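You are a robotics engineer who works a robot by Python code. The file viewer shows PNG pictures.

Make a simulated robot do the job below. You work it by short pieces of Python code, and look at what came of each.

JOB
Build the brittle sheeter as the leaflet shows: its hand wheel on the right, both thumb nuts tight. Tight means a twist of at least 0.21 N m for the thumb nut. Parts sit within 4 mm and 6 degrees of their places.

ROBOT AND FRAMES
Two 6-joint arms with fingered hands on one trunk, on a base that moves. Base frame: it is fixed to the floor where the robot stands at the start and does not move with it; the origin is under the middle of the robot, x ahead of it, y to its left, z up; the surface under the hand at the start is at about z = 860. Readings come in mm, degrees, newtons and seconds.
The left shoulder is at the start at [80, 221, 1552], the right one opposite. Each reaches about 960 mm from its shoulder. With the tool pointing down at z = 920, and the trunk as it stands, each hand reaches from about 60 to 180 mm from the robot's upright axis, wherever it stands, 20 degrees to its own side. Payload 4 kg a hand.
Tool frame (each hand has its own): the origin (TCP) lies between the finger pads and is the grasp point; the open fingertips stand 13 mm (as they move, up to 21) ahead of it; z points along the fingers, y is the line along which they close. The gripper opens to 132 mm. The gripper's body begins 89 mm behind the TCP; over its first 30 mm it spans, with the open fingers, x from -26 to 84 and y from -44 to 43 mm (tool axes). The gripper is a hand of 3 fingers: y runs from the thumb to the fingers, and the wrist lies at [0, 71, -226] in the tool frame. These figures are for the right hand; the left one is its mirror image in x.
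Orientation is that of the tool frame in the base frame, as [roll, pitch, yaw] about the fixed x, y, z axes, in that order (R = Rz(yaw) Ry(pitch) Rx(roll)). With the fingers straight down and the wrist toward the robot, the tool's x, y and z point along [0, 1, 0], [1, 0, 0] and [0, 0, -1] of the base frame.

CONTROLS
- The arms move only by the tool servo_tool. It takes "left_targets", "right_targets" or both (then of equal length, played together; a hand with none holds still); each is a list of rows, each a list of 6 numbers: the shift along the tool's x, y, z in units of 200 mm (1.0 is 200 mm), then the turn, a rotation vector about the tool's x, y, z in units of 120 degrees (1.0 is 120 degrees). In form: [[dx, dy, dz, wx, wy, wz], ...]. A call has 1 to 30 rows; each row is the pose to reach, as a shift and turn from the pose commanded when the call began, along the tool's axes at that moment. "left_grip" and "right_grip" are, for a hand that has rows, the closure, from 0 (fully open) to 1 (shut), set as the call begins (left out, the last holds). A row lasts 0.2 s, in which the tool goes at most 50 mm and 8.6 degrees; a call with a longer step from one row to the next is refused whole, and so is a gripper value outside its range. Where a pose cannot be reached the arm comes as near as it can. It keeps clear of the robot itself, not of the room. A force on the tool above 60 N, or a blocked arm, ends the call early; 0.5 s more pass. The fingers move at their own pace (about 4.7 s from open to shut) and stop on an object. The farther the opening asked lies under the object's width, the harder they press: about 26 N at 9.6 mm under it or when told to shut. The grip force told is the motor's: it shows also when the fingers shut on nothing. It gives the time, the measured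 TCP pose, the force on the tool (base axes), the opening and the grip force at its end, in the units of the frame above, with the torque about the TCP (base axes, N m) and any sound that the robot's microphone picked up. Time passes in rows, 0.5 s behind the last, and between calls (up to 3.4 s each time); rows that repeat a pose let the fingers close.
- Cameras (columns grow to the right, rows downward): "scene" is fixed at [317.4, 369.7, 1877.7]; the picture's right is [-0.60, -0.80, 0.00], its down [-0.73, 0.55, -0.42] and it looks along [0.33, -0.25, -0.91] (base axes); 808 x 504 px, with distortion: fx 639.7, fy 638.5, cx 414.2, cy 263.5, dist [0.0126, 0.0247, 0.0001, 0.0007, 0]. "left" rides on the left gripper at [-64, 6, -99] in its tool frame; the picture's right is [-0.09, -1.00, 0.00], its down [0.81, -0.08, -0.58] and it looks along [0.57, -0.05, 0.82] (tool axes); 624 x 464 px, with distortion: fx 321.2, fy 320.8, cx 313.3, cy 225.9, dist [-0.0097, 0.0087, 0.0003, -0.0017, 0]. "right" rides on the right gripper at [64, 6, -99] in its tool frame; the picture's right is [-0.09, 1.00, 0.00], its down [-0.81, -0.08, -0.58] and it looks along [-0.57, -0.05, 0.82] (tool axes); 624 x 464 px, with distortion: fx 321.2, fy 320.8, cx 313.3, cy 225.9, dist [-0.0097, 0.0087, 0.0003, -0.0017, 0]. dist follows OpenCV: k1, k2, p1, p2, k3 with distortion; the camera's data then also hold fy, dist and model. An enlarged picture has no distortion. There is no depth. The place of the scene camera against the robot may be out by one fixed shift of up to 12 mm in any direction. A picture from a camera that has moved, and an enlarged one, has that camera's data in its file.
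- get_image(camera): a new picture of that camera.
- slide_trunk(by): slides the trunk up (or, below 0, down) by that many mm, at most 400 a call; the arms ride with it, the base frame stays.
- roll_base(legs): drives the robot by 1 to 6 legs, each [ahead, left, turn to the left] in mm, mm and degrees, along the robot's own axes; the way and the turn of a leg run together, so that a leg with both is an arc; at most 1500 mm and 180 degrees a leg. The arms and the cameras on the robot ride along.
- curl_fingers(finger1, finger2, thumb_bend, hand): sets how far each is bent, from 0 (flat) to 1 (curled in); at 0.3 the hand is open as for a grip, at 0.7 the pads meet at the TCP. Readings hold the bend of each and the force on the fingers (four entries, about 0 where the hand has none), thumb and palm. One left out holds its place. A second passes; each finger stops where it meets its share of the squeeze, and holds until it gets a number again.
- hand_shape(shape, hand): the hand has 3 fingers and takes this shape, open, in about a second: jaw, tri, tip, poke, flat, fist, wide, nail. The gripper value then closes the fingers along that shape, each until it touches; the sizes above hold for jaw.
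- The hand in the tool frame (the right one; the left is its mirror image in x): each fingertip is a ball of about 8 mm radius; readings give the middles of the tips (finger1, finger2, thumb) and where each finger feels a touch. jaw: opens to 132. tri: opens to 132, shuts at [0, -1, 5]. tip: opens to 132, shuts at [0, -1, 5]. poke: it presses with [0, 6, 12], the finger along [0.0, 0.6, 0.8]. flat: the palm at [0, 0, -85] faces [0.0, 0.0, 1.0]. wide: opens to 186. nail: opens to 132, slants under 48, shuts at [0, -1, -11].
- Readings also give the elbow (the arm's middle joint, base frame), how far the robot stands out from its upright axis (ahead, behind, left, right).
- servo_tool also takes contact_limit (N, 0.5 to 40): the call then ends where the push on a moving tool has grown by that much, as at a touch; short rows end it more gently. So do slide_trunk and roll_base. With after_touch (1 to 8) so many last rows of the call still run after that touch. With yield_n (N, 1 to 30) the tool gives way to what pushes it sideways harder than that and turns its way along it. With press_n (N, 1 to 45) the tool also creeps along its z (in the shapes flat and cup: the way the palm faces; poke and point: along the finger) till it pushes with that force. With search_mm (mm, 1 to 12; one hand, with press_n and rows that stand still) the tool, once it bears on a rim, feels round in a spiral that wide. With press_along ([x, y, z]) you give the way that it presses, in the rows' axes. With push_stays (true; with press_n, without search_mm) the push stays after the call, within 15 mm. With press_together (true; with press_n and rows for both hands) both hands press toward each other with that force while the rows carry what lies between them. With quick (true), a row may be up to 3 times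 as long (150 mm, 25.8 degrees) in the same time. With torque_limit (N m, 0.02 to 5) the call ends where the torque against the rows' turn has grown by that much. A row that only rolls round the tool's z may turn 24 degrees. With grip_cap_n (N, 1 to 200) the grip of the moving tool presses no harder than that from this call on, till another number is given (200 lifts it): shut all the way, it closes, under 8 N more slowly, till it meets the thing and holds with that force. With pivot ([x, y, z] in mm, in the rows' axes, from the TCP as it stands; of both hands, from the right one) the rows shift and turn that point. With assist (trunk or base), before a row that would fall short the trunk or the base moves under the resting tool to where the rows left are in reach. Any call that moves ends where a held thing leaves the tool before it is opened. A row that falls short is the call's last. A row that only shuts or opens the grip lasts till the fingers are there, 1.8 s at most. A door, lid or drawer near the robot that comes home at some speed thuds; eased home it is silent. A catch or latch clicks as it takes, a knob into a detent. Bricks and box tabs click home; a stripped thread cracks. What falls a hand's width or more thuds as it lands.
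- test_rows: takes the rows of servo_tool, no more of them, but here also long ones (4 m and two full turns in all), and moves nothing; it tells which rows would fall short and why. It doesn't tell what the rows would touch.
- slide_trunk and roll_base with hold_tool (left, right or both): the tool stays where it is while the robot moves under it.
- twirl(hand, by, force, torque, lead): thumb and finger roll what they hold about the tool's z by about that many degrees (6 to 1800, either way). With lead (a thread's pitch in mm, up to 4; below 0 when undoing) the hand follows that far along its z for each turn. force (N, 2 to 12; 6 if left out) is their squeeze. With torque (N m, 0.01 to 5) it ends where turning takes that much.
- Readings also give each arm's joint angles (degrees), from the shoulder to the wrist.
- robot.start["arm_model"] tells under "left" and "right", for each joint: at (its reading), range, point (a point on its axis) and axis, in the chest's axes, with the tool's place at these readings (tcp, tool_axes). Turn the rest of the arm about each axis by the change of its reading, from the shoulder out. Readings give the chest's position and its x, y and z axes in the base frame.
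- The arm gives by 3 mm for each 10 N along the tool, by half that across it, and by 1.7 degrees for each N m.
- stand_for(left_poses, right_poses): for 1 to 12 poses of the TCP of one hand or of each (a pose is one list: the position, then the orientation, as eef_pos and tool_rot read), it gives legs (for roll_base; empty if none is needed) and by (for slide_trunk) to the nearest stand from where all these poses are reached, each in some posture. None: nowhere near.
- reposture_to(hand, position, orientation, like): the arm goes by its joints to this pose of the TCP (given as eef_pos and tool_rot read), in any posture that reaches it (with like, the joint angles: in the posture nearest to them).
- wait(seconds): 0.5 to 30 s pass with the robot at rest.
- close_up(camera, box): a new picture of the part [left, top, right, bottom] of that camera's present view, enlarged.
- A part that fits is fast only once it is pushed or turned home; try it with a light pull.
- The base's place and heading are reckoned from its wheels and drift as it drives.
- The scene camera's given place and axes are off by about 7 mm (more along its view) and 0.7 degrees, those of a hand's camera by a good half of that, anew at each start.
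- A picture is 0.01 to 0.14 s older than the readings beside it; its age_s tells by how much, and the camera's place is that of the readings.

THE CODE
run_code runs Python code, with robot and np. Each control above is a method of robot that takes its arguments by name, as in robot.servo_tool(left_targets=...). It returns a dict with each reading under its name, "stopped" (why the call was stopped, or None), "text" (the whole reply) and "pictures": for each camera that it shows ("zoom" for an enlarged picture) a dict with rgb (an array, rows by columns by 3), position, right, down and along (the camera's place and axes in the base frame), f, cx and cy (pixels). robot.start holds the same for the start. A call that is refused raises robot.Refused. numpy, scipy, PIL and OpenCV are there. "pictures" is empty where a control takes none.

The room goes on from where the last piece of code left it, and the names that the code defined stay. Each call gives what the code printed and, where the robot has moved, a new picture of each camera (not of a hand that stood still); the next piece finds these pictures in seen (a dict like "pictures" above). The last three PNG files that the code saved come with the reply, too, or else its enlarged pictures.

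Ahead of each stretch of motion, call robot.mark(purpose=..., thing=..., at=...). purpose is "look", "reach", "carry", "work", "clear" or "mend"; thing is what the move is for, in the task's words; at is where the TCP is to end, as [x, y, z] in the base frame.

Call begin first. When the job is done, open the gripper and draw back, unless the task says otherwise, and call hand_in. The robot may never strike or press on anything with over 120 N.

Request:
begin()

```text
The code runs in /workdir/runs/start0.
clock: 0.0
left_eef_pos: [689.2, 444.7, 1020.3]
left_tool_rot: [152.9, -9.3, 92.2]
left_ft_force: [0.0, -0.6, 0.4]
left_moment: [0.02, 0.0, -0.01]
left_opening: 131.9
left_grip_force: 0.0
left_shape: jaw
left_bend: [0.3, 0.3, 0.3]
left_finger forces: [0.1, 0.0, 0.0, 0.1, 0.0, 0.0]
left_fingertips: [[-11.7, 73.8, 5.2], [12.5, 73.6, 4.5], [0.3, -75.3, 4.2]]
left_joint angles: [17.8, 36.0, 0.0, 57.5, -12.6, -103.1, -16.3]
left_elbow: [318.8, 297.2, 1270.6]
right_eef_pos: [634.4, -128.3, 985.6]
right_tool_rot: [-179.9, 0.0, 90.0]
right_ft_force: [-0.7, -0.9, 0.3]
right_moment: [-0.05, -0.01, 0.0]
right_opening: 131.7
right_grip_force: 0.1
right_shape: jaw
right_bend: [0.3, 0.3, 0.3]
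right_finger forces: [0.0, 0.0, 0.0, 0.0, 0.1, 0.0]
right_fingertips: [[12.0, 73.9, 4.7], [-12.0, 74.6, 4.6], [0.0, -75.7, 4.3]]
right_joint angles: [-8.4, 48.2, 0.0, 28.4, 6.0, -116.0, 9.1]
right_elbow: [381.7, -176.7, 1330.3]
trunk travel left (down, up): [-804.0, 36.0]
robot x, y, heading: [1.9, -3.0, 0.1]
stands out: [770.0, 290.0, 466.0, 301.0]
chest position: [6.8, 2.2, 1552.3]
chest axes: [[1.0, 0.0, -0.0037], [0.0, 1.0, -0.0008], [0.0037, 0.0008, 1.0]]
at 0 s; pictures: scene, right, left
```

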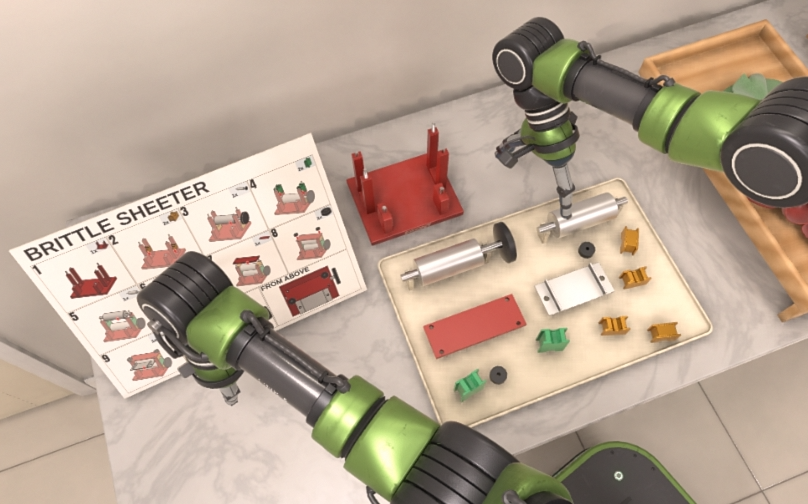

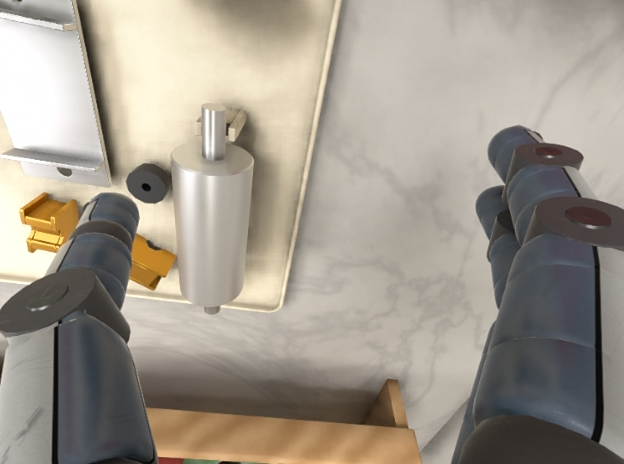

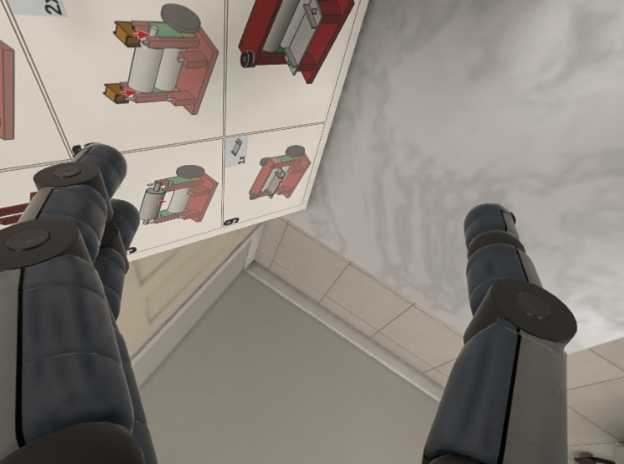

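```python
from PIL import Image
import cv2, json
def save(p,name):
    Image.fromarray(p['rgb']).save(name)
print(robot.start.keys())
print(robot.start['arm_model'])
r=robot.close_up(camera='scene',box=[10,130,190,330]); p=r['pictures']['zoom']; print(p['rgb'].shape, {k:v for k,v in p.items() if k!='rgb'}); save(p,'a.png')
r=robot.close_up(camera='scene',box=[180,130,370,260]); save(r['pictures']['zoom'],'b.png')
r=robot.close_up(camera='scene',box=[210,200,380,340]); save(r['pictures']['zoom'],'c.png')
```

```text
dict_keys(['stopped', 'text', 'clock', 'left_eef_pos', 'left_tool_rot', 'left_ft_force', 'left_moment', 'left_opening', 'left_grip_force', 'left_shape', 'left_bend', 'left_finger forces', 'left_fingertips', 'left_joint angles', 'left_elbow', 'right_eef_pos', 'right_tool_rot', 'right_ft_force', 'right_moment', 'right_opening', 'right_grip_force', 'right_shape', 'right_bend', 'right_finger forces', 'right_fingertips', 'right_joint angles', 'right_elbow', 'trunk travel left (down, up)', 'robot x, y, heading', 'stands out', 'chest position', 'chest axes', 'pictures', 'arm_model'])
{'left': {'at': [17.82, 35.99, 0.0, 57.47, -12.63, -103.09, -16.29], 'range': [[-107.0, 107.0], [-66.0, 124.0], [0.0, 0.0], [2.0, 147.0], [-164.0, 164.0], [-115.0, 115.0], [-172.0, 172.0]], 'point': [[73.9, 219.5, 104.2], [74.3, 219.6, 0.6], [137.6, 239.9, -90.2], [314.4, 296.7, -279.6], [420.6, 330.9, -310.4], [641.6, 401.9, -295.5], [626.0, 412.5, -362.9]], 'axis': [[-0.0037, -0.0008, 1.0], [0.3061, -0.952, 0.0004], [0.0, 0.0, 0.0], [0.3061, -0.952, 0.0004], [-0.95, -0.3055, -0.0642], [0.3121, -0.9247, -0.2179], [0.2222, -0.1519, 0.9631]], 'slides': [False, False, False, False, False, False, False], 'tcp': [681.6, 441.9, -525.0], 'tool_axes': [[-0.0405, 0.9855, 0.1648], [0.8891, -0.0398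, 0.456], [0.456, 0.1649, -0.8746]]}, 'right': {'at': [-8.39, 48.19, 0.0, 28.38, 5.97, -116.01, 9.08], 'range': [[-107.0, 107.0], [-66.0, 124.0], [0.0, 0.0], [2.0, 147.0], [-164.0, 164.0], [-115.0, 115.0], [-172.0, 172.0]], 'point': [[73.9, -222.1, 103.9], [74.3, -222.0, 0.2], [157.5, -209.7, -74.4], [376.6, -177.4, -220.3], [473.5, -163.1, -282.3], [697.4, -130.1, -335.4], [652.8, -130.0, -389.3]], 'axis': [[0.0037, 0.0008, -1.0], [0.1459, -0.9893, -0.0002], [0.0, 0.0, 0.0], [0.1459, -0.9893, -0.0002], [0.9631, 0.1421, -0.2286], [0.1216, -0.9874, -0.1015], [-0.6382, 0.0005, -0.7699]], 'slides': [False, False, False, False, False, False, False], 'tcp': [628.1, -129.9, -561.5], 'tool_axes': [[0.0, 1.0, 0.0007], [1.0, 0.0, 0.006], [0.006, 0.0007, -1.0]]}}
(507, 808, 3) {'position': array([ 317.4,  369.7, 1877.7]), 'right': array([-0.6003, -0.7997,  0.    ]), 'down': array([-0.7273,  0.546 , -0.4159]), 'along': array([ 0.3326, -0.2497, -0.9094]), 'f': 1620.2, 'cx': 1066.4, 'cy': 338.1, 'age_s': 0.121}
at 0 s; pictures: a.png, b.png, c.png
```

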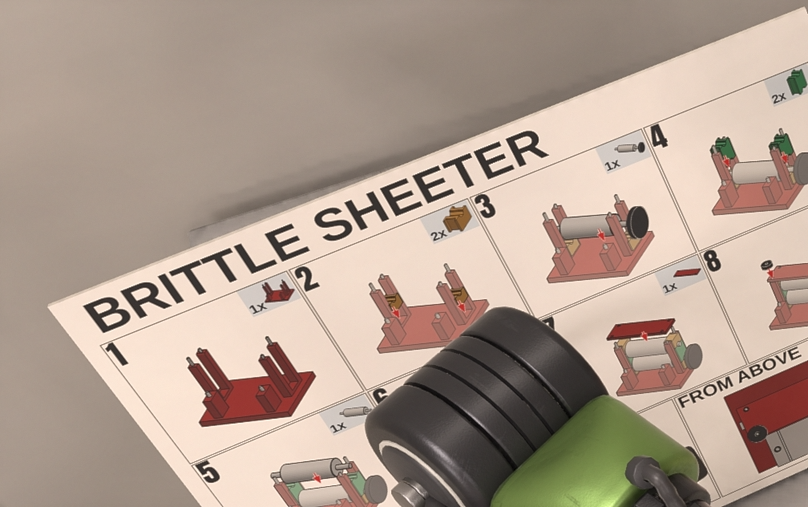

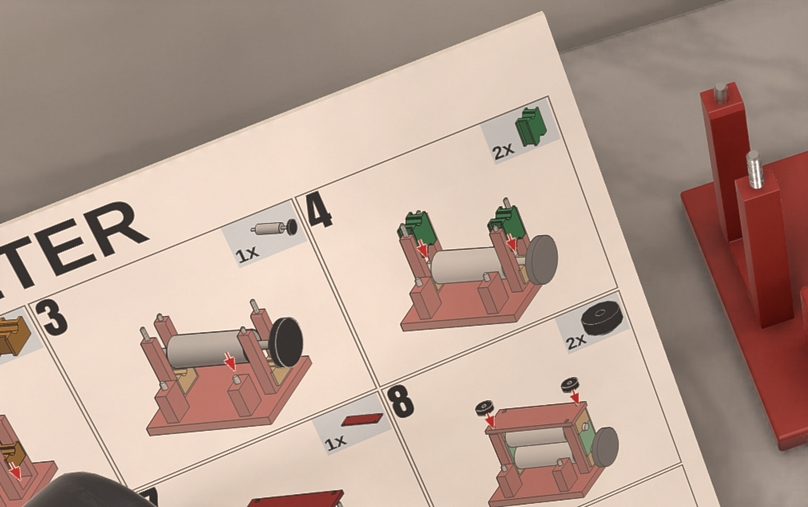

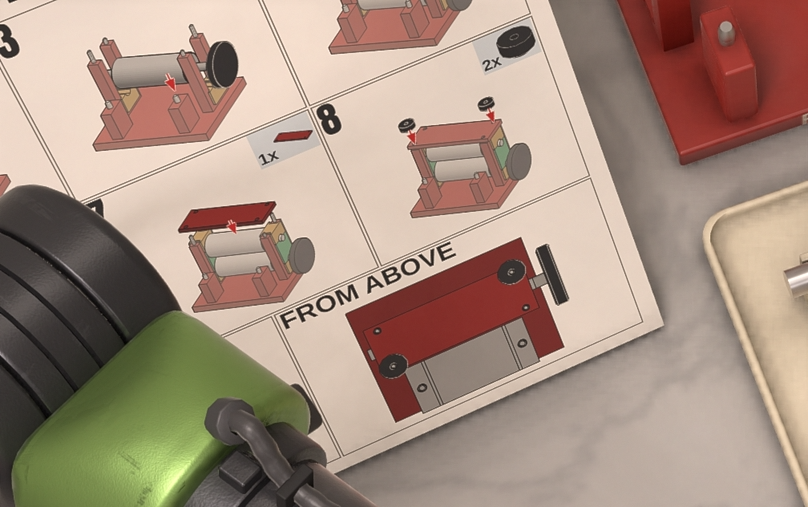

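```python
def zoom(cam,box,name=None):
    r=robot.close_up(camera=cam,box=[int(b) for b in box]); p=r['pictures']['zoom']
    if name: save(p,name)
    return p
zoom('scene',[105,205,200,275],'a.png');zoom('scene',[250,150,330,225],'b.png');zoom('left',[80,0,260,130],'c.png')
```

```text
at 0 s; pictures: a.png, b.png, c.png
```

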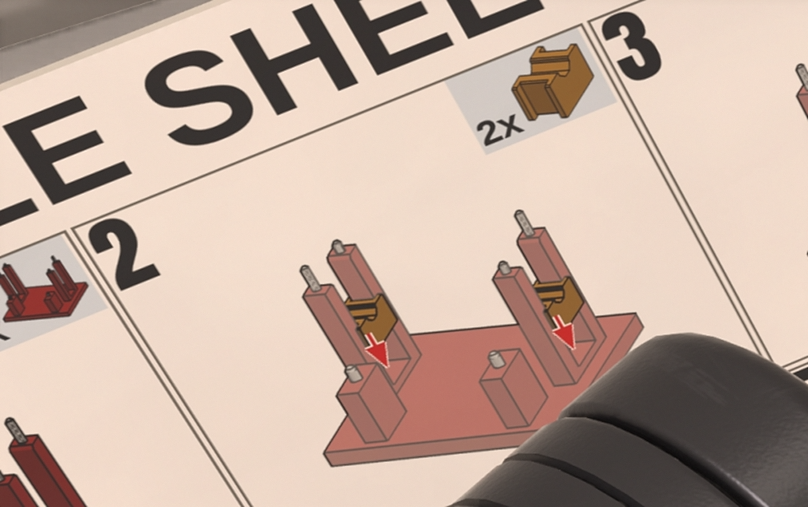

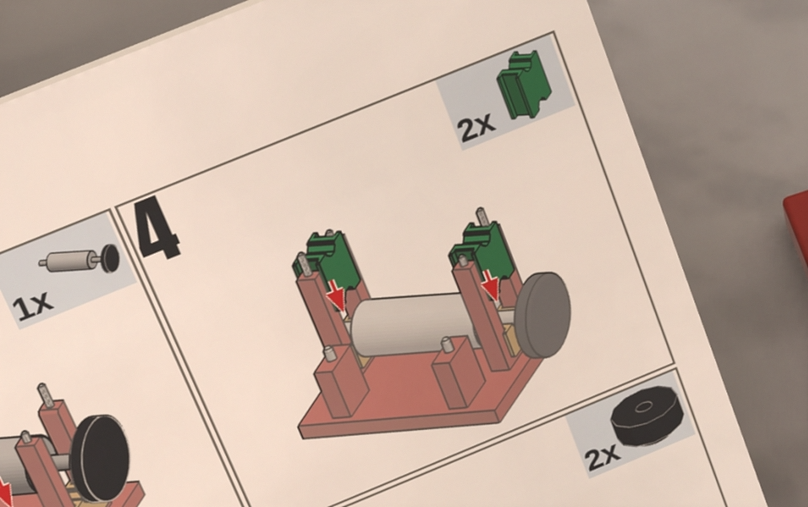

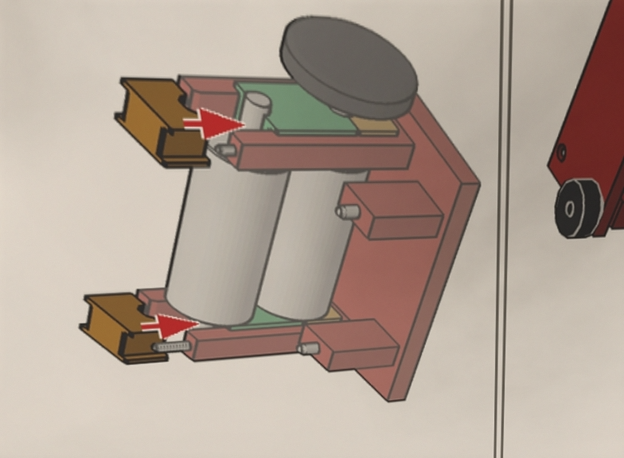

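```python
zoom('scene',[60,280,190,400],'a.png');zoom('left',[120,120,330,240],'b.png');pf=zoom('scene',[335,115,480,250],'c.png')
```

```text
at 0 s; pictures: a.png, b.png, c.png
```

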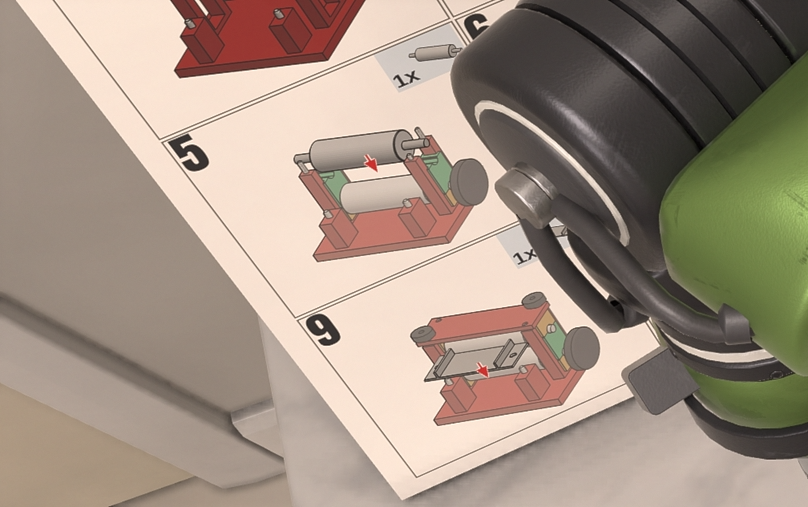

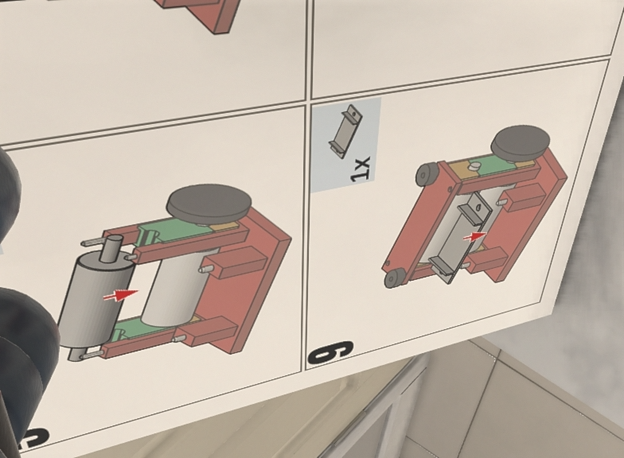

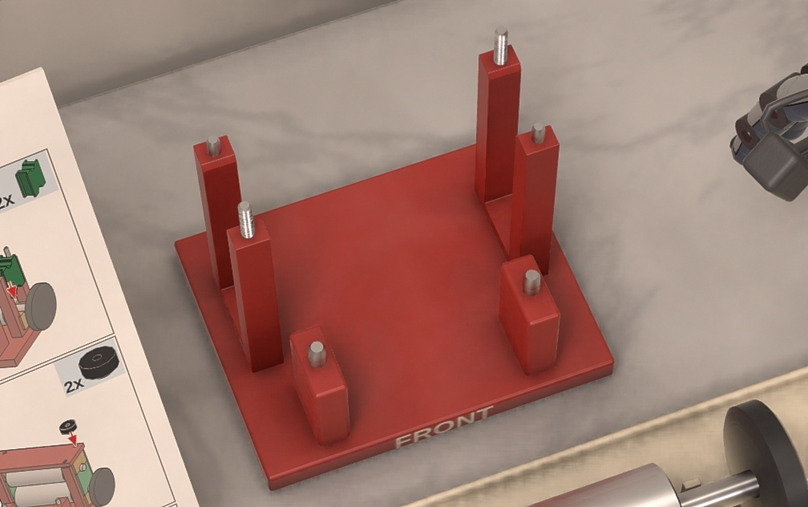

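```python
pa=zoom('scene',[380,200,560,320],'a.png');pb=zoom('scene',[420,290,600,410],'b.png');pc=zoom('scene',[520,185,720,350],'c.png')
```

```text
at 0 s; pictures: a.png, b.png, c.png
```

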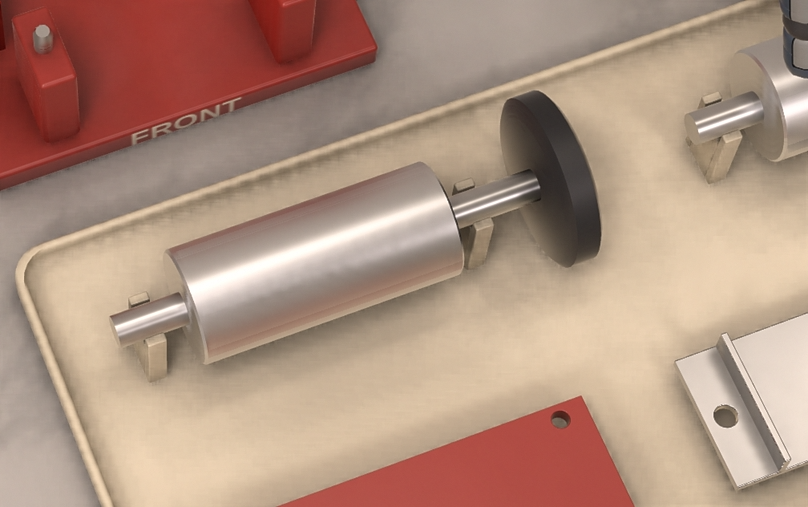

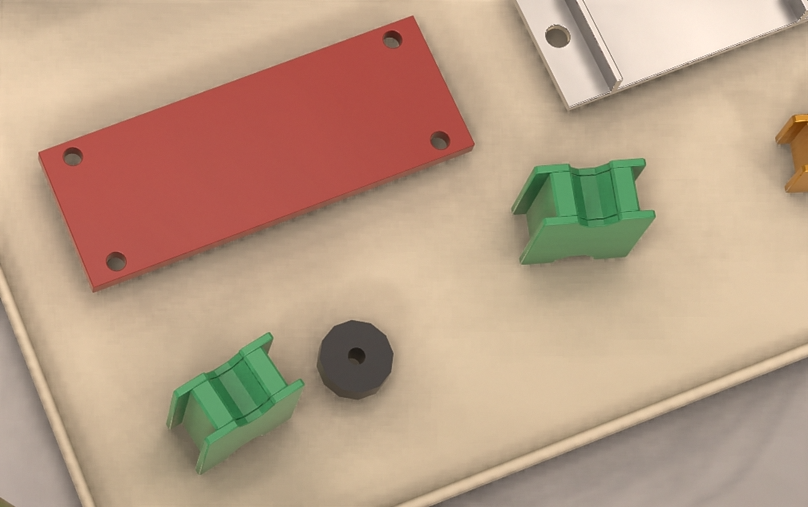

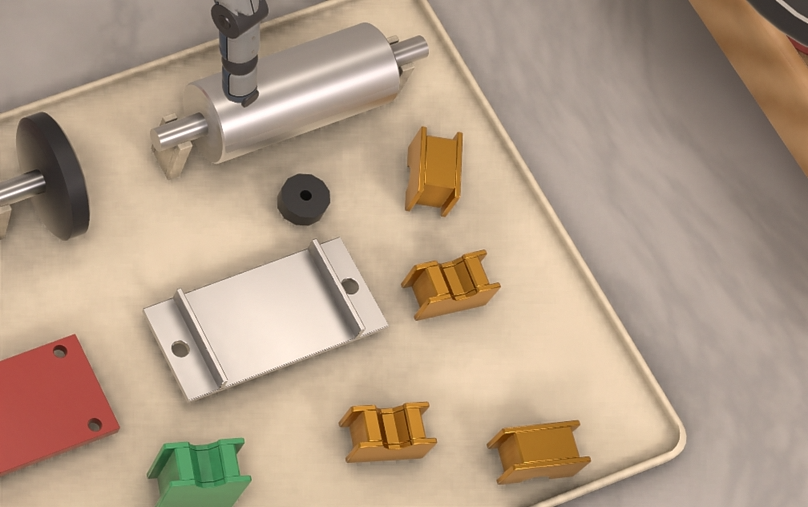

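```python
def ray(p,u,v):
    if 'dist' in p and p.get('dist') is not None:
        K=np.array([[p['f'],0,p['cx']],[0,p.get('fy',p['f']),p['cy']],[0,0,1]])
        x,y=cv2.undistortPoints(np.array([[[u,v]]],float),K,np.array(p['dist'],float))[0,0]
    else:
        x=(u-p['cx'])/p['f']; y=(v-p['cy'])/p['f']
    d=np.array(p['right'])*x+np.array(p['down'])*y+np.array(p['along'])
    return np.array(p['position'],float),d/np.linalg.norm(d)
def onz(p,u,v,z):
    o,d=ray(p,u,v); return o+d*(z-o[2])/d[2]
def proj(p,P):
    P=np.atleast_2d(np.array(P,float))-np.array(p['position'])
    c=np.stack([P@np.array(p['right']),P@np.array(p['down']),P@np.array(p['along'])],1)
    if 'dist' in p and p.get('dist') is not None:
        K=np.array([[p['f'],0,p['cx']],[0,p.get('fy',p['f']),p['cy']],[0,0,1]])
        return cv2.projectPoints(c,np.zeros(3),np.zeros(3),K,np.array(p['dist'],float))[0][:,0]
    return np.stack([c[:,0]/c[:,2]*p['f']+p['cx'],c[:,1]/c[:,2]*p['f']+p['cy']],1)
def tri(obs):
    A=np.zeros((3,3));b=np.zeros(3);R=[]
    for p,u,v in obs:
        o,d=ray(p,u,v);M=np.eye(3)-np.outer(d,d);A+=M;b+=M@o;R.append((o,M))
    X=np.linalg.solve(A,b)
    return X,[round(float(np.linalg.norm(M@(X-o))),2) for o,M in R]
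np.set_printoptions(precision=2,suppress=True)
S0=robot.start['pictures']
print({k:v for k,v in S0['right'].items() if k!='rgb'})
print({k:v for k,v in S0['scene'].items() if k!='rgb'})
z1=zoom('scene',[590,295,690,355],'a.png');z2=zoom('scene',[570,220,670,295],'b.png');z3=zoom('right',[0,150,200,300],'c.png')
print(z1['f'],z2['f'])
```

```text
{'position': array([ 640.2,  -64.3, 1085. ]), 'right': array([ 1.  , -0.09, -0.  ]), 'down': array([-0.08, -0.81,  0.57]), 'along': array([-0.06, -0.57, -0.82]), 'f': 321.2, 'cx': 313.3, 'cy': 225.9, 'fy': 320.8, 'dist': array([-0.01,  0.01,  0.  , -0.  ,  0.  ]), 'model': 'radial', 'age_s': 0.114}
{'position': array([ 317.4,  369.7, 1877.7]), 'right': array([-0.6, -0.8,  0. ]), 'down': array([-0.73,  0.55, -0.42]), 'along': array([ 0.33, -0.25, -0.91]), 'f': 639.7, 'cx': 414.2, 'cy': 263.5, 'fy': 638.5, 'dist': array([0.01, 0.02, 0.  , 0.  , 0.  ]), 'model': 'radial', 'age_s': 0.121}
5207.6 4319.5
at 0 s; pictures: a.png, b.png, c.png
```

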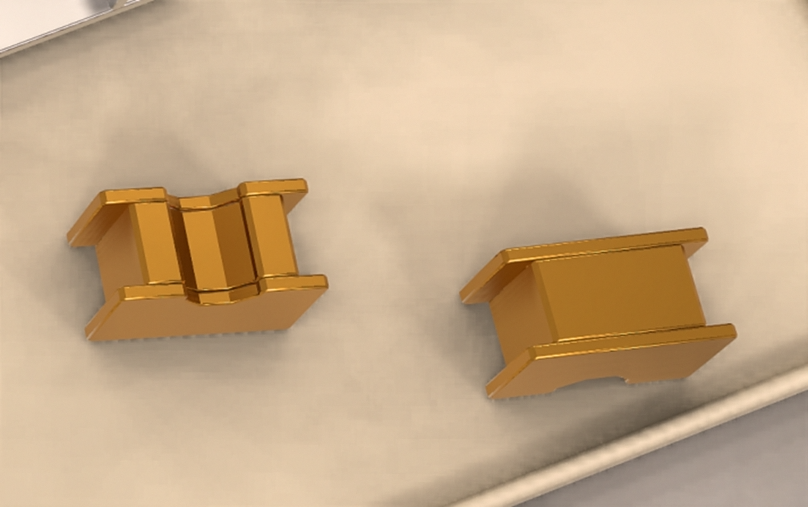

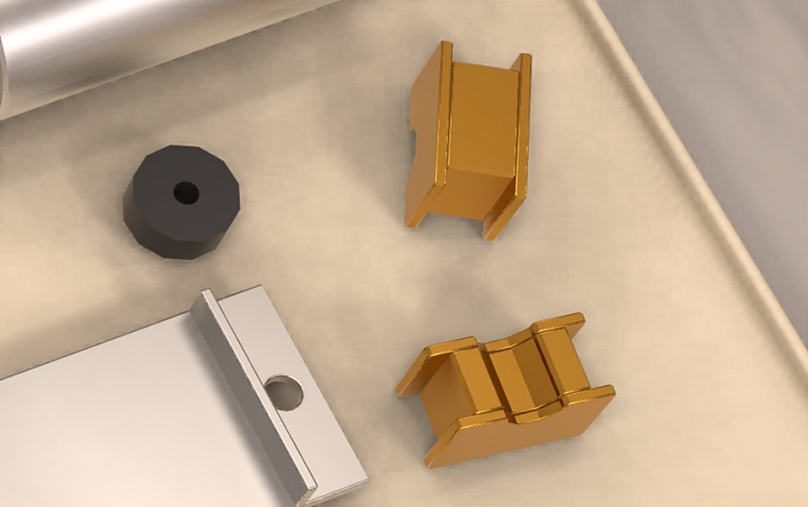

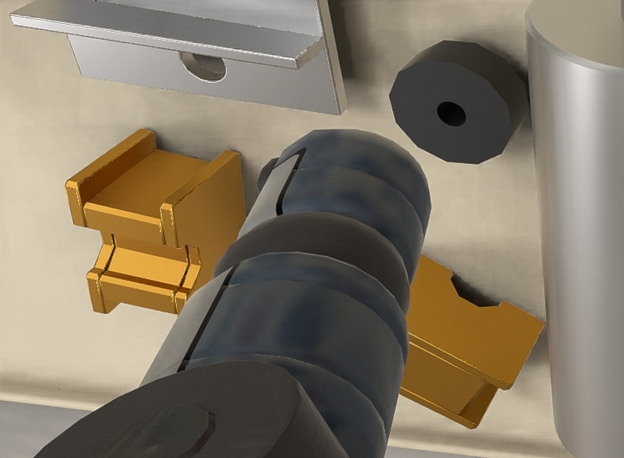

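```python
print('nut top',tri([(z2,186,192),(z3,451,113)]))
print('feed hole',tri([(z2,283,392),(z3,203,63)]))
print('feed corner top',tri([(z2,262,285),(z3,338,113)]))
print('amber up top corner A',tri([(z2,428,346),(z3,166,206)]))
print('amber up top corner B',tri([(z2,459,422),(z3,70,182)]))
print('amber up bottom corner A',tri([(z2,398,392),(z3,236,151)]))
print('amber up bottom corner B',tri([(z2,428,466),(z3,143,129)]))
print('amber down top ',tri([(z2,440,183),(z3,508,387)]),tri([(z2,446,42),(z3,508,387)]))
z4=zoom('right',[150,80,290,200],'a.png'); z5=zoom('scene',[525,185,635,255],'b.png'); z6=zoom('right',[0,0,160,200],'c.png')
```

```text
nut top (array([ 521.58, -152.87,  897.83]), [0.92, 0.92])
feed hole (array([ 468.13, -139.06,  889.87]), [1.68, 1.68])
feed corner top (array([ 492.42, -153.66,  891.33]), [0.91, 0.91])
amber up top corner A (array([ 453.51, -167.14,  904.34]), [0.18, 0.18])
amber up top corner B (array([ 434.55, -159.83,  902.82]), [0.36, 0.36])
amber up bottom corner A (array([ 452.65, -167.54,  877.98]), [0.97, 0.97])
amber up bottom corner B (array([ 433.63, -159.48,  877.98]), [1.11, 1.11])
amber down top  (array([ 493.26, -230.94,  880.61]), [14.41, 14.41]) (array([ 510.58, -227.62,  906.59]), [1.4, 1.4])
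at 0 s; pictures: a.png, b.png, c.png
```

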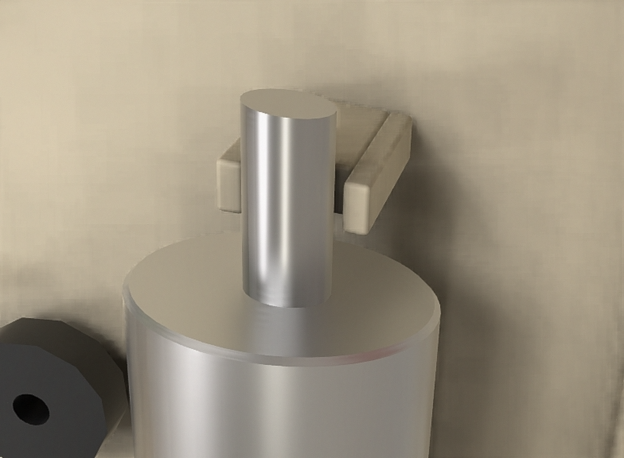

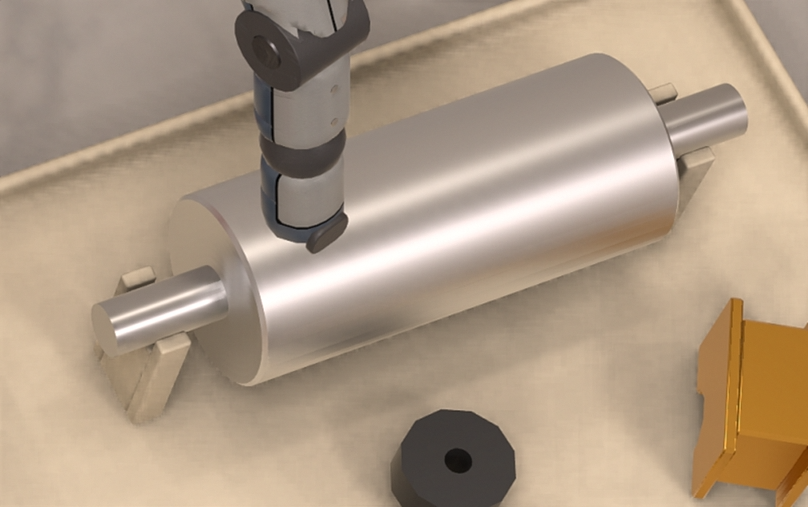

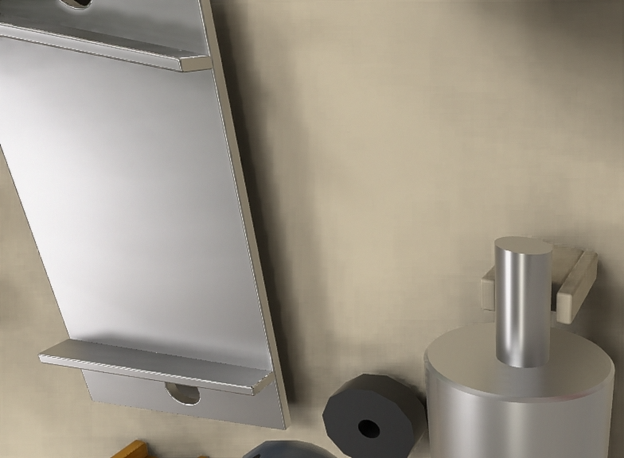

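```python
f1=zoom('scene',[340,145,410,215],'a.png'); f2=zoom('scene',[405,118,475,195],'b.png'); f3=zoom('scene',[360,180,470,250],'c.png')
for n,(u,v) in dict(BL=(175,243),FL=(270,479),FR=(613,362)).items(): print(n,onz(pf,u,v,872))
```

```text
BL [895.66  91.48 872.  ]
FL [762.15 128.96 872.  ]
FR [714.57 -38.65 872.  ]
at 0 s; pictures: a.png, b.png, c.png
```

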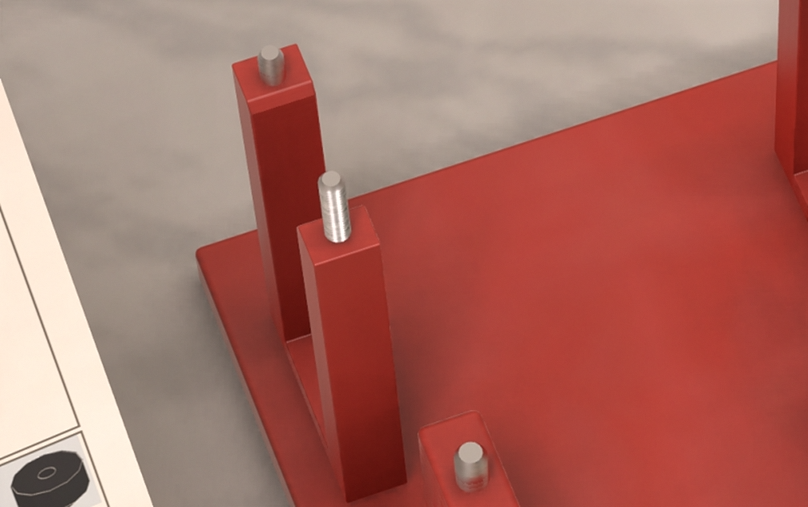

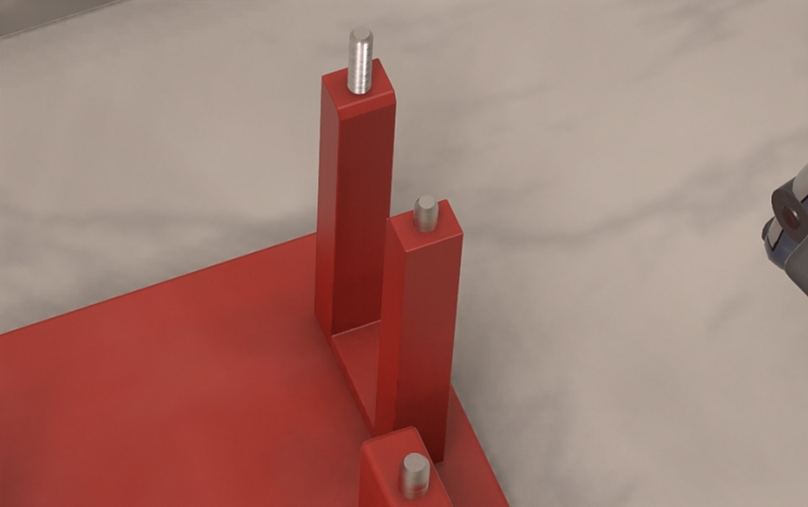

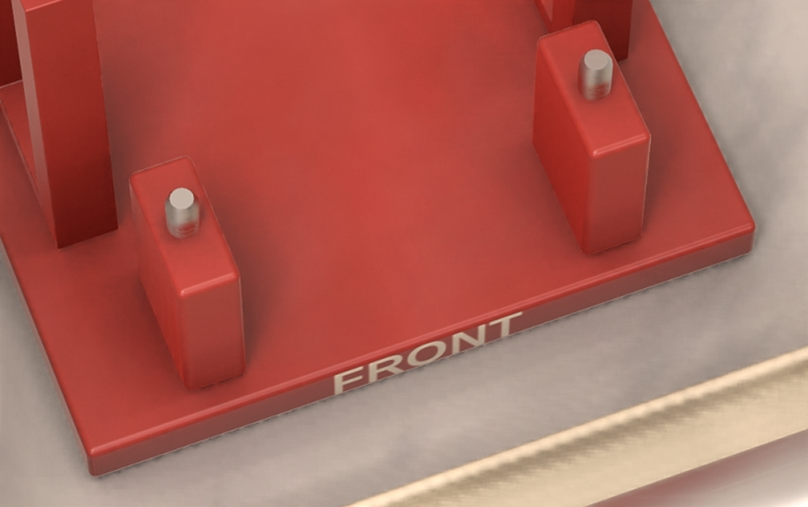

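```python
def vert(p,bot,top,z0):
    B=onz(p,*bot,z0); o,d=ray(p,*top)
    t=((B-o)[:2]@d[:2])/(d[:2]@d[:2]); T=o+t*d
    return B,T
z0=872
print(vert(f1,(347,502),(315,266),z0)); print(vert(f1,(406,484),(380,245),z0))
print(vert(f2,(443,460),(462,234),z0))
print('feed posts',vert(f3,(192,390),(184,294),z0),vert(f3,(592,255),(596,154),z0))
print('plate',vert(f3,(93,476),(93,454),860),vert(f3,(752,252),(753,227),860))
for n,(p,u,v) in dict(BL=(f1,273,77),FL=(f1,338,235),BR=(f2,360,86),FR=(f2,425,225)).items(): print(n,onz(p,u,v,990))
print('FL post top',[onz(f1,*q,990) for q in [(298,228),(315,266),(380,245),(366,206)]])
zt=864
print('amber up 1',vert(z1,(87,339),(122,290),zt),vert(z1,(287,328),(327,279),zt),vert(z1,(69,240),(104,191),zt))
print('amber down 1',vert(z1,(488,398),(533,351),zt),vert(z1,(686,378),(736,326),zt))
print('green',vert(pb,(521,264),(546,221),zt),vert(pb,(625,257),(655,213),zt))
print('lid',[onz(pb,*q,zt+12) for q in [(39,153),(93,286),(474,145),(414,16)]],[onz(pb,*q,zt+12) for q in [(73,156),(116,261),(440,140),(393,39)]])
```

```text
(array([813.44, 102.74, 872.  ]), array([813.38, 102.64, 981.89]))
(array([808.81,  88.08, 872.  ]), array([808.7 ,  87.89, 982.62]))
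(array([772.06, -44.12, 872.  ]), array([772.14, -44.04, 981.83]))
feed posts (array([761.51,  99.26, 872.  ]), array([761.45,  99.16, 921.17])) (array([732.49,  -2.  , 872.  ]), array([733.11,  -1.3 , 921.47]))
plate (array([762.17, 129.31, 860.  ]), array([761.83, 128.68, 871.9 ])) (array([714.03, -39.05, 860.  ]), array([714.48, -38.6 , 872.62]))
BL [856.07  83.77 990.  ]
FL [812.47  96.24 990.  ]
BR [819.34 -47.36 990.  ]
FR [775.73 -34.47 990.  ]
FL post top [array([819.38, 102.38, 990.  ]), array([808.89, 105.06, 990.  ]), array([804.64,  90.21, 990.  ]), array([814.95,  86.78, 990.  ])]
amber up 1 (array([398.03, -76.57, 864.  ]), array([398.94, -76.4 , 893.11])) (array([ 375.27, -110.79,  864.  ]), array([ 376.16, -110.68,  892.91])) (array([415.7 , -88.43, 864.  ]), array([416.25, -88.31, 892.61]))
amber down 1 (array([ 340.18, -132.82,  864.  ]), array([ 341.04, -132.78,  892.52])) (array([ 319.05, -168.  ,  864.  ]), array([ 320.55, -167.99,  893.79]))
green (array([438.42,  26.1 , 864.  ]), array([438.73,  26.21, 918.42])) (array([416.25,  -8.12, 864.  ]), array([416.75,  -7.98, 918.86]))
lid [array([583.77, 151.01, 876.  ]), array([528.73, 166.89, 876.  ]), array([484.2 ,  12.89, 876.  ]), array([539.67,  -3.73, 876.  ])] [array([574.81, 141.13, 876.  ]), array([531.26, 153.77, 876.  ]), array([493.76,  22.18, 876.  ]), array([537.18,   9.38, 876.  ])]
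at 0 s; pictures: none, as the robot has not moved
```

```python
from scipy.spatial.transform import Rotation as Rot
from scipy.optimize import least_squares
AM=robot.start['arm_model']
chestP=np.array(robot.start['chest position']); chestR=np.array(robot.start['chest axes']).T
def Rrpy(r): return Rot.from_euler('xyz',r,degrees=True).as_matrix()
def rpy(R): return Rot.from_matrix(R).as_euler('xyz',degrees=True)
def fk(h,q,dz=0,full=False):
    m=AM[h]; R=np.eye(3); t=np.zeros(3); pts=[]
    for i in range(7):
        a=np.array(m['axis'][i]); p=np.array(m['point'][i]); pts.append(R@p+t)
        if np.linalg.norm(a)<.1: continue
        Ri=Rot.from_rotvec(a/np.linalg.norm(a)*np.radians(q[i]-m['at'][i])).as_matrix()
        t=R@(p-Ri@p)+t; R=R@Ri
    P=R@np.array(m['tcp'])+t; RR=R@np.array(m['tool_axes']).T
    c=chestP+[0,0,dz]
    if full: return [chestR@x+c for x in pts]
    return chestR@P+c, chestR@RR
for h in ['left','right']:
    P,R=fk(h,robot.start[h+'_joint angles']); print(P,rpy(R),robot.start[h+'_eef_pos'])
def Rdown(yang,tilt=0,tiltdir=0):
    # tool y points along azimuth yang; z down; then lean the hand's top toward azimuth tiltdir by tilt
    y=np.array([np.cos(np.radians(yang)),np.sin(np.radians(yang)),0]); z=np.array([0,0,-1.]); R=np.stack([np.cross(y,z),y,z],1)
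    d=np.array([np.cos(np.radians(tiltdir)),np.sin(np.radians(tiltdir)),0])
    return Rot.from_rotvec(np.cross([0,0,1],d)*np.radians(tilt)).as_matrix()@R
IDX=[0,1,3,4,5,6]
def ik(h,P,R,dz=0,q0=None):
    m=AM[h]; lo=np.array(m['range'])[IDX,0]; hi=np.array(m['range'])[IDX,1]
    q0=np.array(m['at'] if q0 is None else q0,float)
    def f(x):
        q=np.zeros(7); q[IDX]=x; p,r=fk(h,q,dz)
        return np.r_[p-P,Rot.from_matrix(r@R.T).as_rotvec()*300]
    s=least_squares(f,np.clip(q0[IDX],lo+1e-3,hi-1e-3),bounds=(lo,hi),max_nfev=60)
    q=np.zeros(7); q[IDX]=s.x
    return q,np.linalg.norm(s.fun)
sc=S0['scene']
print('table edge',onz(sc,520,447,860),onz(sc,800,338,860), 'back',onz(sc,330,137,860),onz(sc,640,42,860))
print('leaflet',onz(sc,366,291,860),onz(sc,126,398,860))
print('crate',onz(sc,795,312,860),onz(sc,705,172,860))
for n,(u,v) in dict(A1=(616,323),A2=(637,275),A3=(666,328),A4=(632,237),G1=(556,335),G2=(470,379),N1=(587,248),N2=(498,374),lid=(475,326),feed=(574,289),R1=(449,260),R2=(584,214)).items(): print(n,onz(sc,u,v,890))
for dz in [0,-100,-200]:
  print('dz',dz)
  for n,P in dict(slotR=[797,-41,900],slotRhi=[797,-41,1060],slotL=[834,90,900],slotLhi=[834,90,1060]).items():
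    for h in ['right','left']:
      for ya in [74,-106]:
        q,e=ik(h,np.array(P),Rdown(ya),dz); print('  ',n,h,ya,q.round(0),round(e,1))
```

```text
[ 686.75  443.39 1024.72] [152.64  -9.42  92.29] [689.2, 444.7, 1020.3]
[ 633.04 -127.92  988.76] [179.83  -0.02  89.99] [634.4, -128.3, 985.6]
table edge [342.09 147.06 860.  ] [ 200.3  -336.49  860.  ] back [1001.09   58.89  860.  ] [ 812.99 -585.72  860.  ]
leaflet [697.69 187.6  860.  ] [776.39 598.26 860.  ]
crate [ 234.76 -366.47  860.  ] [ 514.74 -455.53  860.  ]
A1 [396.63 -99.75 890.  ]
A2 [ 436.99 -187.99  890.  ]
A3 [ 342.25 -158.16  890.  ]
A4 [ 493.26 -232.44  890.  ]
G1 [439.71  -8.11 890.  ]
G2 [466.69 148.31 890.  ]
N1 [ 524.25 -155.95  890.  ]
N2 [446.53 108.07 890.  ]
lid [529.9   86.68 890.  ]
feed [481.51 -86.19 890.  ]
R1 [648.33  47.2  890.  ]
R2 [ 576.18 -197.66  890.  ]
dz 0
   slotR right 74 [-18.  54.   0.  12. -32. -77. -45.] 134.3
   slotR right -106 [-10.  52.   0.  12.  49. -47.  86.] 89.2
   slotR left 74 [-16.  53.   0.  12.  44. -60.  68.] 127.2
   slotR left -106 [-25.  53.   0.  12. -42. -65. -62.] 133.6
   slotRhi right 74 [-18.  65.   0.  12. -32. -92. -52.] 78.8
   slotRhi right -106 [ -9.  63.   0.  12.  41. -60.  98.] 27.1
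   slotRhi left 74 [-15.  64.   0.  12.  41. -73.  77.] 68.9
   slotRhi left -106 [-25.  64.   0.  12. -40. -78. -71.] 76.3
   slotL right 74 [-25.  56.   0.  12. -29. -77. -39.] 195.1
   slotL right -106 [-19.  53.   0.  12.  50. -39.  92.] 141.0
   slotL left 74 [ -5.  54.   0.  12.  41. -65.  61.] 136.4
   slotL left -106 [-14.  53.   0.  12. -45. -59. -69.] 126.9
   slotLhi right 74 [-26.  66.   0.  12. -29. -90. -45.] 142.5
   slotLhi right -106 [-19.  64.   0.  12.  41. -50. 104.] 80.1
   slotLhi left 74 [ -5.  64.   0.  12.  39. -78.  70.] 79.3
   slotLhi left -106 [-15.  64.   0.  12. -41. -72. -79.] 68.5
dz -100
   slotR right 74 [-18.  60.   0.  12. -32. -86. -49.] 96.7
   slotR right -106 [ -9.  59.   0.  12.  44. -55.  94.] 47.1
   slotR left 74 [-15.  60.   0.  12.  42. -68.  74.] 87.7
   slotR left -106 [-25.  60.   0.  12. -40. -73. -68.] 94.7
   slotRhi right 74 [ -19.   72.    0.   12.  -33. -100.  -56.] 57.0
   slotRhi right -106 [ -9.  71.   0.  12.  39. -68. 105.] 2.9
   slotRhi left 74 [-15.  71.   0.  12.  40. -81.  83.] 46.0
   slotRhi left -106 [-25.  72.   0.  12. -39. -85. -77.] 53.7
   slotL right 74 [-26.  62.   0.  12. -29. -85. -42.] 159.4
   slotL right -106 [-19.  60.   0.  12.  44. -45. 100.] 99.8
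   slotL left 74 [ -5.  60.   0.  12.  40. -73.  66.] 97.7
   slotL left -106 [-15.  60.   0.  12. -42. -67. -75.] 87.3
   slotLhi right 74 [-26.  73.   0.  12. -29. -98. -48.] 122.0
   slotLhi right -106 [-18.  71.   0.  12.  37. -58. 111.] 56.2
   slotLhi left 74 [ -5.  72.   0.  12.  39. -86.  75.] 56.9
   slotLhi left -106 [-15.  71.   0.  12. -40. -80. -85.] 45.5
dz -200
   slotR right 74 [-18.  68.   0.  12. -32. -95. -54.] 68.9
   slotR right -106 [ -9.  66.   0.  12.  40. -63. 101.] 16.1
   slotR left 74 [-15.  67.   0.  12.  41. -76.  80.] 58.5
   slotR left -106 [-25.  67.   0.  12. -39. -81. -73.] 66.0
   slotRhi right 74 [ -19.   79.    0.   12.  -34. -108.  -61.] 45.2
   slotRhi right -106 [ -9.  69.   0.  34.  36. -84. 117.] 0.0
   slotRhi left 74 [-15.  79.   0.  12.  40. -88.  88.] 33.6
   slotRhi left -106 [-25.  79.   0.  12. -39. -92. -82.] 41.6
   slotL right 74 [-26.  69.   0.  12. -29. -93. -46.] 133.2
   slotL right -106 [-19.  67.   0.  12.  39. -53. 107.] 69.3
   slotL left 74 [ -5.  67.   0.  12.  39. -82.  72.] 69.1
   slotL left -106 [-15.  67.   0.  12. -41. -75. -81.] 58.0
   slotLhi right 74 [ -26.   80.    0.   12.  -30. -105.  -52.] 111.2
   slotLhi right -106 [-18.  79.   0.  12.  35. -65. 116.] 43.3
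   slotLhi left 74 [ -5.  79.   0.  12.  39. -93.  80.] 44.8
   slotLhi left -106 [-15.  79.   0.  12. -40. -87. -90.] 33.1
at 0 s; pictures: none, as the robot has not moved
```

```python
B_=np.array([0.962,-0.273,0]);L_=np.array([0.273,0.962,0])
def bl(P): return np.array([P@B_,P@L_,P[2]])
# leaflet: right edge from bottom (366,291) to top (311,134): assume constant l
Pb=onz(sc,366,291,868); print(bl(Pb), bl(onz(sc,126,398,868)))
for z in [900,950,1000,1050,1100]: print(z,bl(onz(sc,311,134,z)),bl(onz(sc,10,250,z)))
print('base front',[bl(onz(sc,610,441,z)) for z in [200,300,400]],[onz(sc,610,441,z) for z in [200,300,400]])
def ikb(h,P,R,base,q0=None):
    x,y,th,dz=base; Rb=Rot.from_euler('z',th,degrees=True).as_matrix()
    return ik(h,Rb.T@(np.array(P,float)-[x,y,0]),Rb.T@R,dz,q0)
poses=dict(A1=([397,-100,885],-34),A2=([437,-188,885],-25),A3=([342,-158,885],-31),A3h=([342,-158,990],-31),A4=([493,-232,885],-123),G1=([432,0,905],-33),G2=([462,155,905],-5),G2h=([462,155,1000],-5),
 N2=([447,108,875],-60),lid=([532,84,875],-16),feed=([481,-86,880],-106),R1=([648,47,900],-16),R2=([576,-198,900],-16),
 sR=([797,-41,900],-106),sL=([834,90,900],-106),sLh=([834,90,1060],-106),rol=([816,25,910],-16),rolh=([816,25,1040],-16),lidp=([816,25,985],-16))
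lo=np.array(AM['right']['range'])[:,0];hi=np.array(AM['right']['range'])[:,1]
for (b,l,th,dz) in [(130,300,-16,0),(130,300,-16,-80),(60,330,15,0)]:
    xy=b*B_+l*L_; print('---',b,l,th,dz,xy)
    for n,(P,ya) in poses.items():
        q,e=ikb('right',P,Rdown(ya),(xy[0],xy[1],th,dz)); print('  ',n,q.round(0),round(e,1))
```

```text
[616.69 371.5  868.  ] [580.58 784.77 868.  ]
900 [936.79 365.11 900.  ] [889.63 907.99 900.  ]
950 [899.34 369.06 950.  ] [854.59 884.18 950.  ]
1000 [ 861.88  373.01 1000.  ] [ 819.55  860.36 1000.  ]
1050 [ 824.43  376.96 1050.  ] [ 784.51  836.55 1050.  ]
1100 [ 786.98  380.9  1100.  ] [ 749.46  812.73 1100.  ]
base front [array([ 275.57, -120.09,  200.  ]), array([271.33, -86.57, 300.  ]), array([267.09, -53.05, 400.  ])] [array([ 232.32, -190.76,  200.  ]), array([ 237.39, -157.36,  300.  ]), array([ 242.46, -123.95,  400.  ])]
--- 130 300 -16 0 [206.96 253.11   0.  ]
   A1 [  19.  -18.    0.   99.   -0. -115.   -1.] 39.5
   A2 [  26.   -4.    0.   85.  -12. -115.  -19.] 37.6
   A3 [  36.  -17.    0.   99.  -15. -115.  -24.] 29.0
   A3h [  41.  -27.    0.  120.  -17. -115.  -32.] 88.1
   A4 [ 37.   2.   0.  83.  38. -99.  71.] 0.0
   G1 [  -6.  -20.    0.  104.   16. -115.   27.] 38.5
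   G2 [ -41.  -10.    0.   95.   21. -115.   35.] 35.7
   G2h [ -45.  -17.    0.  114.   23. -115.   43.] 91.6
   N2 [-22. -17.   0. 100.  37. -99.  67.] 0.0
   lid [ -24.   -0.    0.   81.   17. -115.   27.] 21.8
   feed [ 20. -12.   0.  96.  38. -98.  71.] 0.0
   R1 [ -17.   21.    0.   57.   12. -115.   19.] 22.4
   R2 [  14.   19.    0.   59.  -10. -115.  -15.] 29.2
   sR [ -3.  38.   0.  32.  42. -73.  79.] 0.0
   sL [-16.  48.   0.  12.  47. -57.  81.] 6.3
   sLh [-16.  35.   0.  64.  38. -87. 108.] 0.0
   rol [-15.  51.   0.  12.  10. -97.  13.] 47.6
   rolh [ -15.   58.    0.   19.   10. -115.   16.] 0.3
   lidp [ -15.   57.    0.   12.   10. -106.   14.] 17.5
--- 130 300 -16 -80 [206.96 253.11   0.  ]
   A1 [  19.  -26.    0.  115.   -0. -115.   -1.] 87.3
   A2 [  28.  -11.    0.  102.  -13. -115.  -24.] 91.2
   A3 [  40.  -25.    0.  115.  -17. -115.  -30.] 74.9
   A3h [  35.   47.    0.    2.  -13. -115.  -19.] 271.2
   A4 [  37.    1.    0.   98.   40. -110.   80.] 0.0
   G1 [ -11.  -27.    0.  119.   18. -115.   34.] 82.3
   G2 [ -44.  -16.    0.  111.   23. -115.   42.] 83.3
   G2h [ -40.   53.    0.    2.   19. -115.   29.] 241.1
   N2 [ -22.  -19.    0.  114.   39. -110.   75.] 0.0
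   lid [ -26.   -7.    0.   97.   19. -115.   32.] 76.6
   feed [  20.  -13.    0.  111.   40. -109.   79.] 0.0
   R1 [ -18.   18.    0.   67.   14. -115.   23.] 88.6
   R2 [  14.   38.    0.   33.  -10. -115.  -15.] 99.4
   sR [ -3.  58.   0.   2.  44. -71.  74.] 43.3
   sL [-16.  36.   0.  49.  40. -76.  99.] 0.0
   sLh [-16.  37.   0.  74.  38. -96. 116.] 0.0
   rol [ -15.   57.    0.   12.   10. -106.   14.] 15.6
   rolh [ -15.   72.    0.    2.   10. -115.   16.] 21.0
   lidp [ -15.   62.    0.   13.   10. -115.   16.] 8.8
--- 60 330 15 0 [147.81 301.08   0.  ]
   A1 [  72.  -13.    0.   96.  -16. -115.  -26.] 29.4
   A2 [  72.    2.    0.   81.  -22. -115.  -36.] 15.3
   A3 [  84.   -8.    0.   93.  -26. -115.  -43.] 6.5
   A3h [  89.  -15.    0.  112.  -29. -115.  -54.] 67.3
   A4 [  82.   10.    0.   73.   34. -105.   59.] 0.0
   G1 [  51.  -24.    0.  106.   -2. -115.   -3.] 47.6
   G2 [   4.  -23.    0.  106.   11. -115.   19.] 41.5
   G2h [  -1.  -33.    0.  125.   14. -115.   26.] 92.1
   N2 [  33.  -25.    0.  105.   27. -110.   45.] 0.0
   lid [  22.  -11.    0.   91.    6. -115.   10.] 35.0
   feed [  71.   -9.    0.   93.   32. -110.   54.] 0.0
   R1 [  25.   10.    0.   69.    4. -115.    6.] 46.7
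   R2 [  57.   19.    0.   61.  -19. -115.  -30.] 13.8
   sR [ 39.  30.   0.  46.  40. -84.  75.] 0.0
   sL [ 24.  29.   0.  47.  41. -75.  86.] 0.0
   sLh [ 24.  26.   0.  79.  40. -97. 105.] 0.0
   rol [  25.   50.    0.   12.    4. -100.    5.] 14.2
   rolh [  25.   64.    0.    2.    4. -110.    6.] 34.8
   lidp [  25.   48.    0.   26.    4. -115.    7.] 13.7
at 0 s; pictures: none, as the robot has not moved
```

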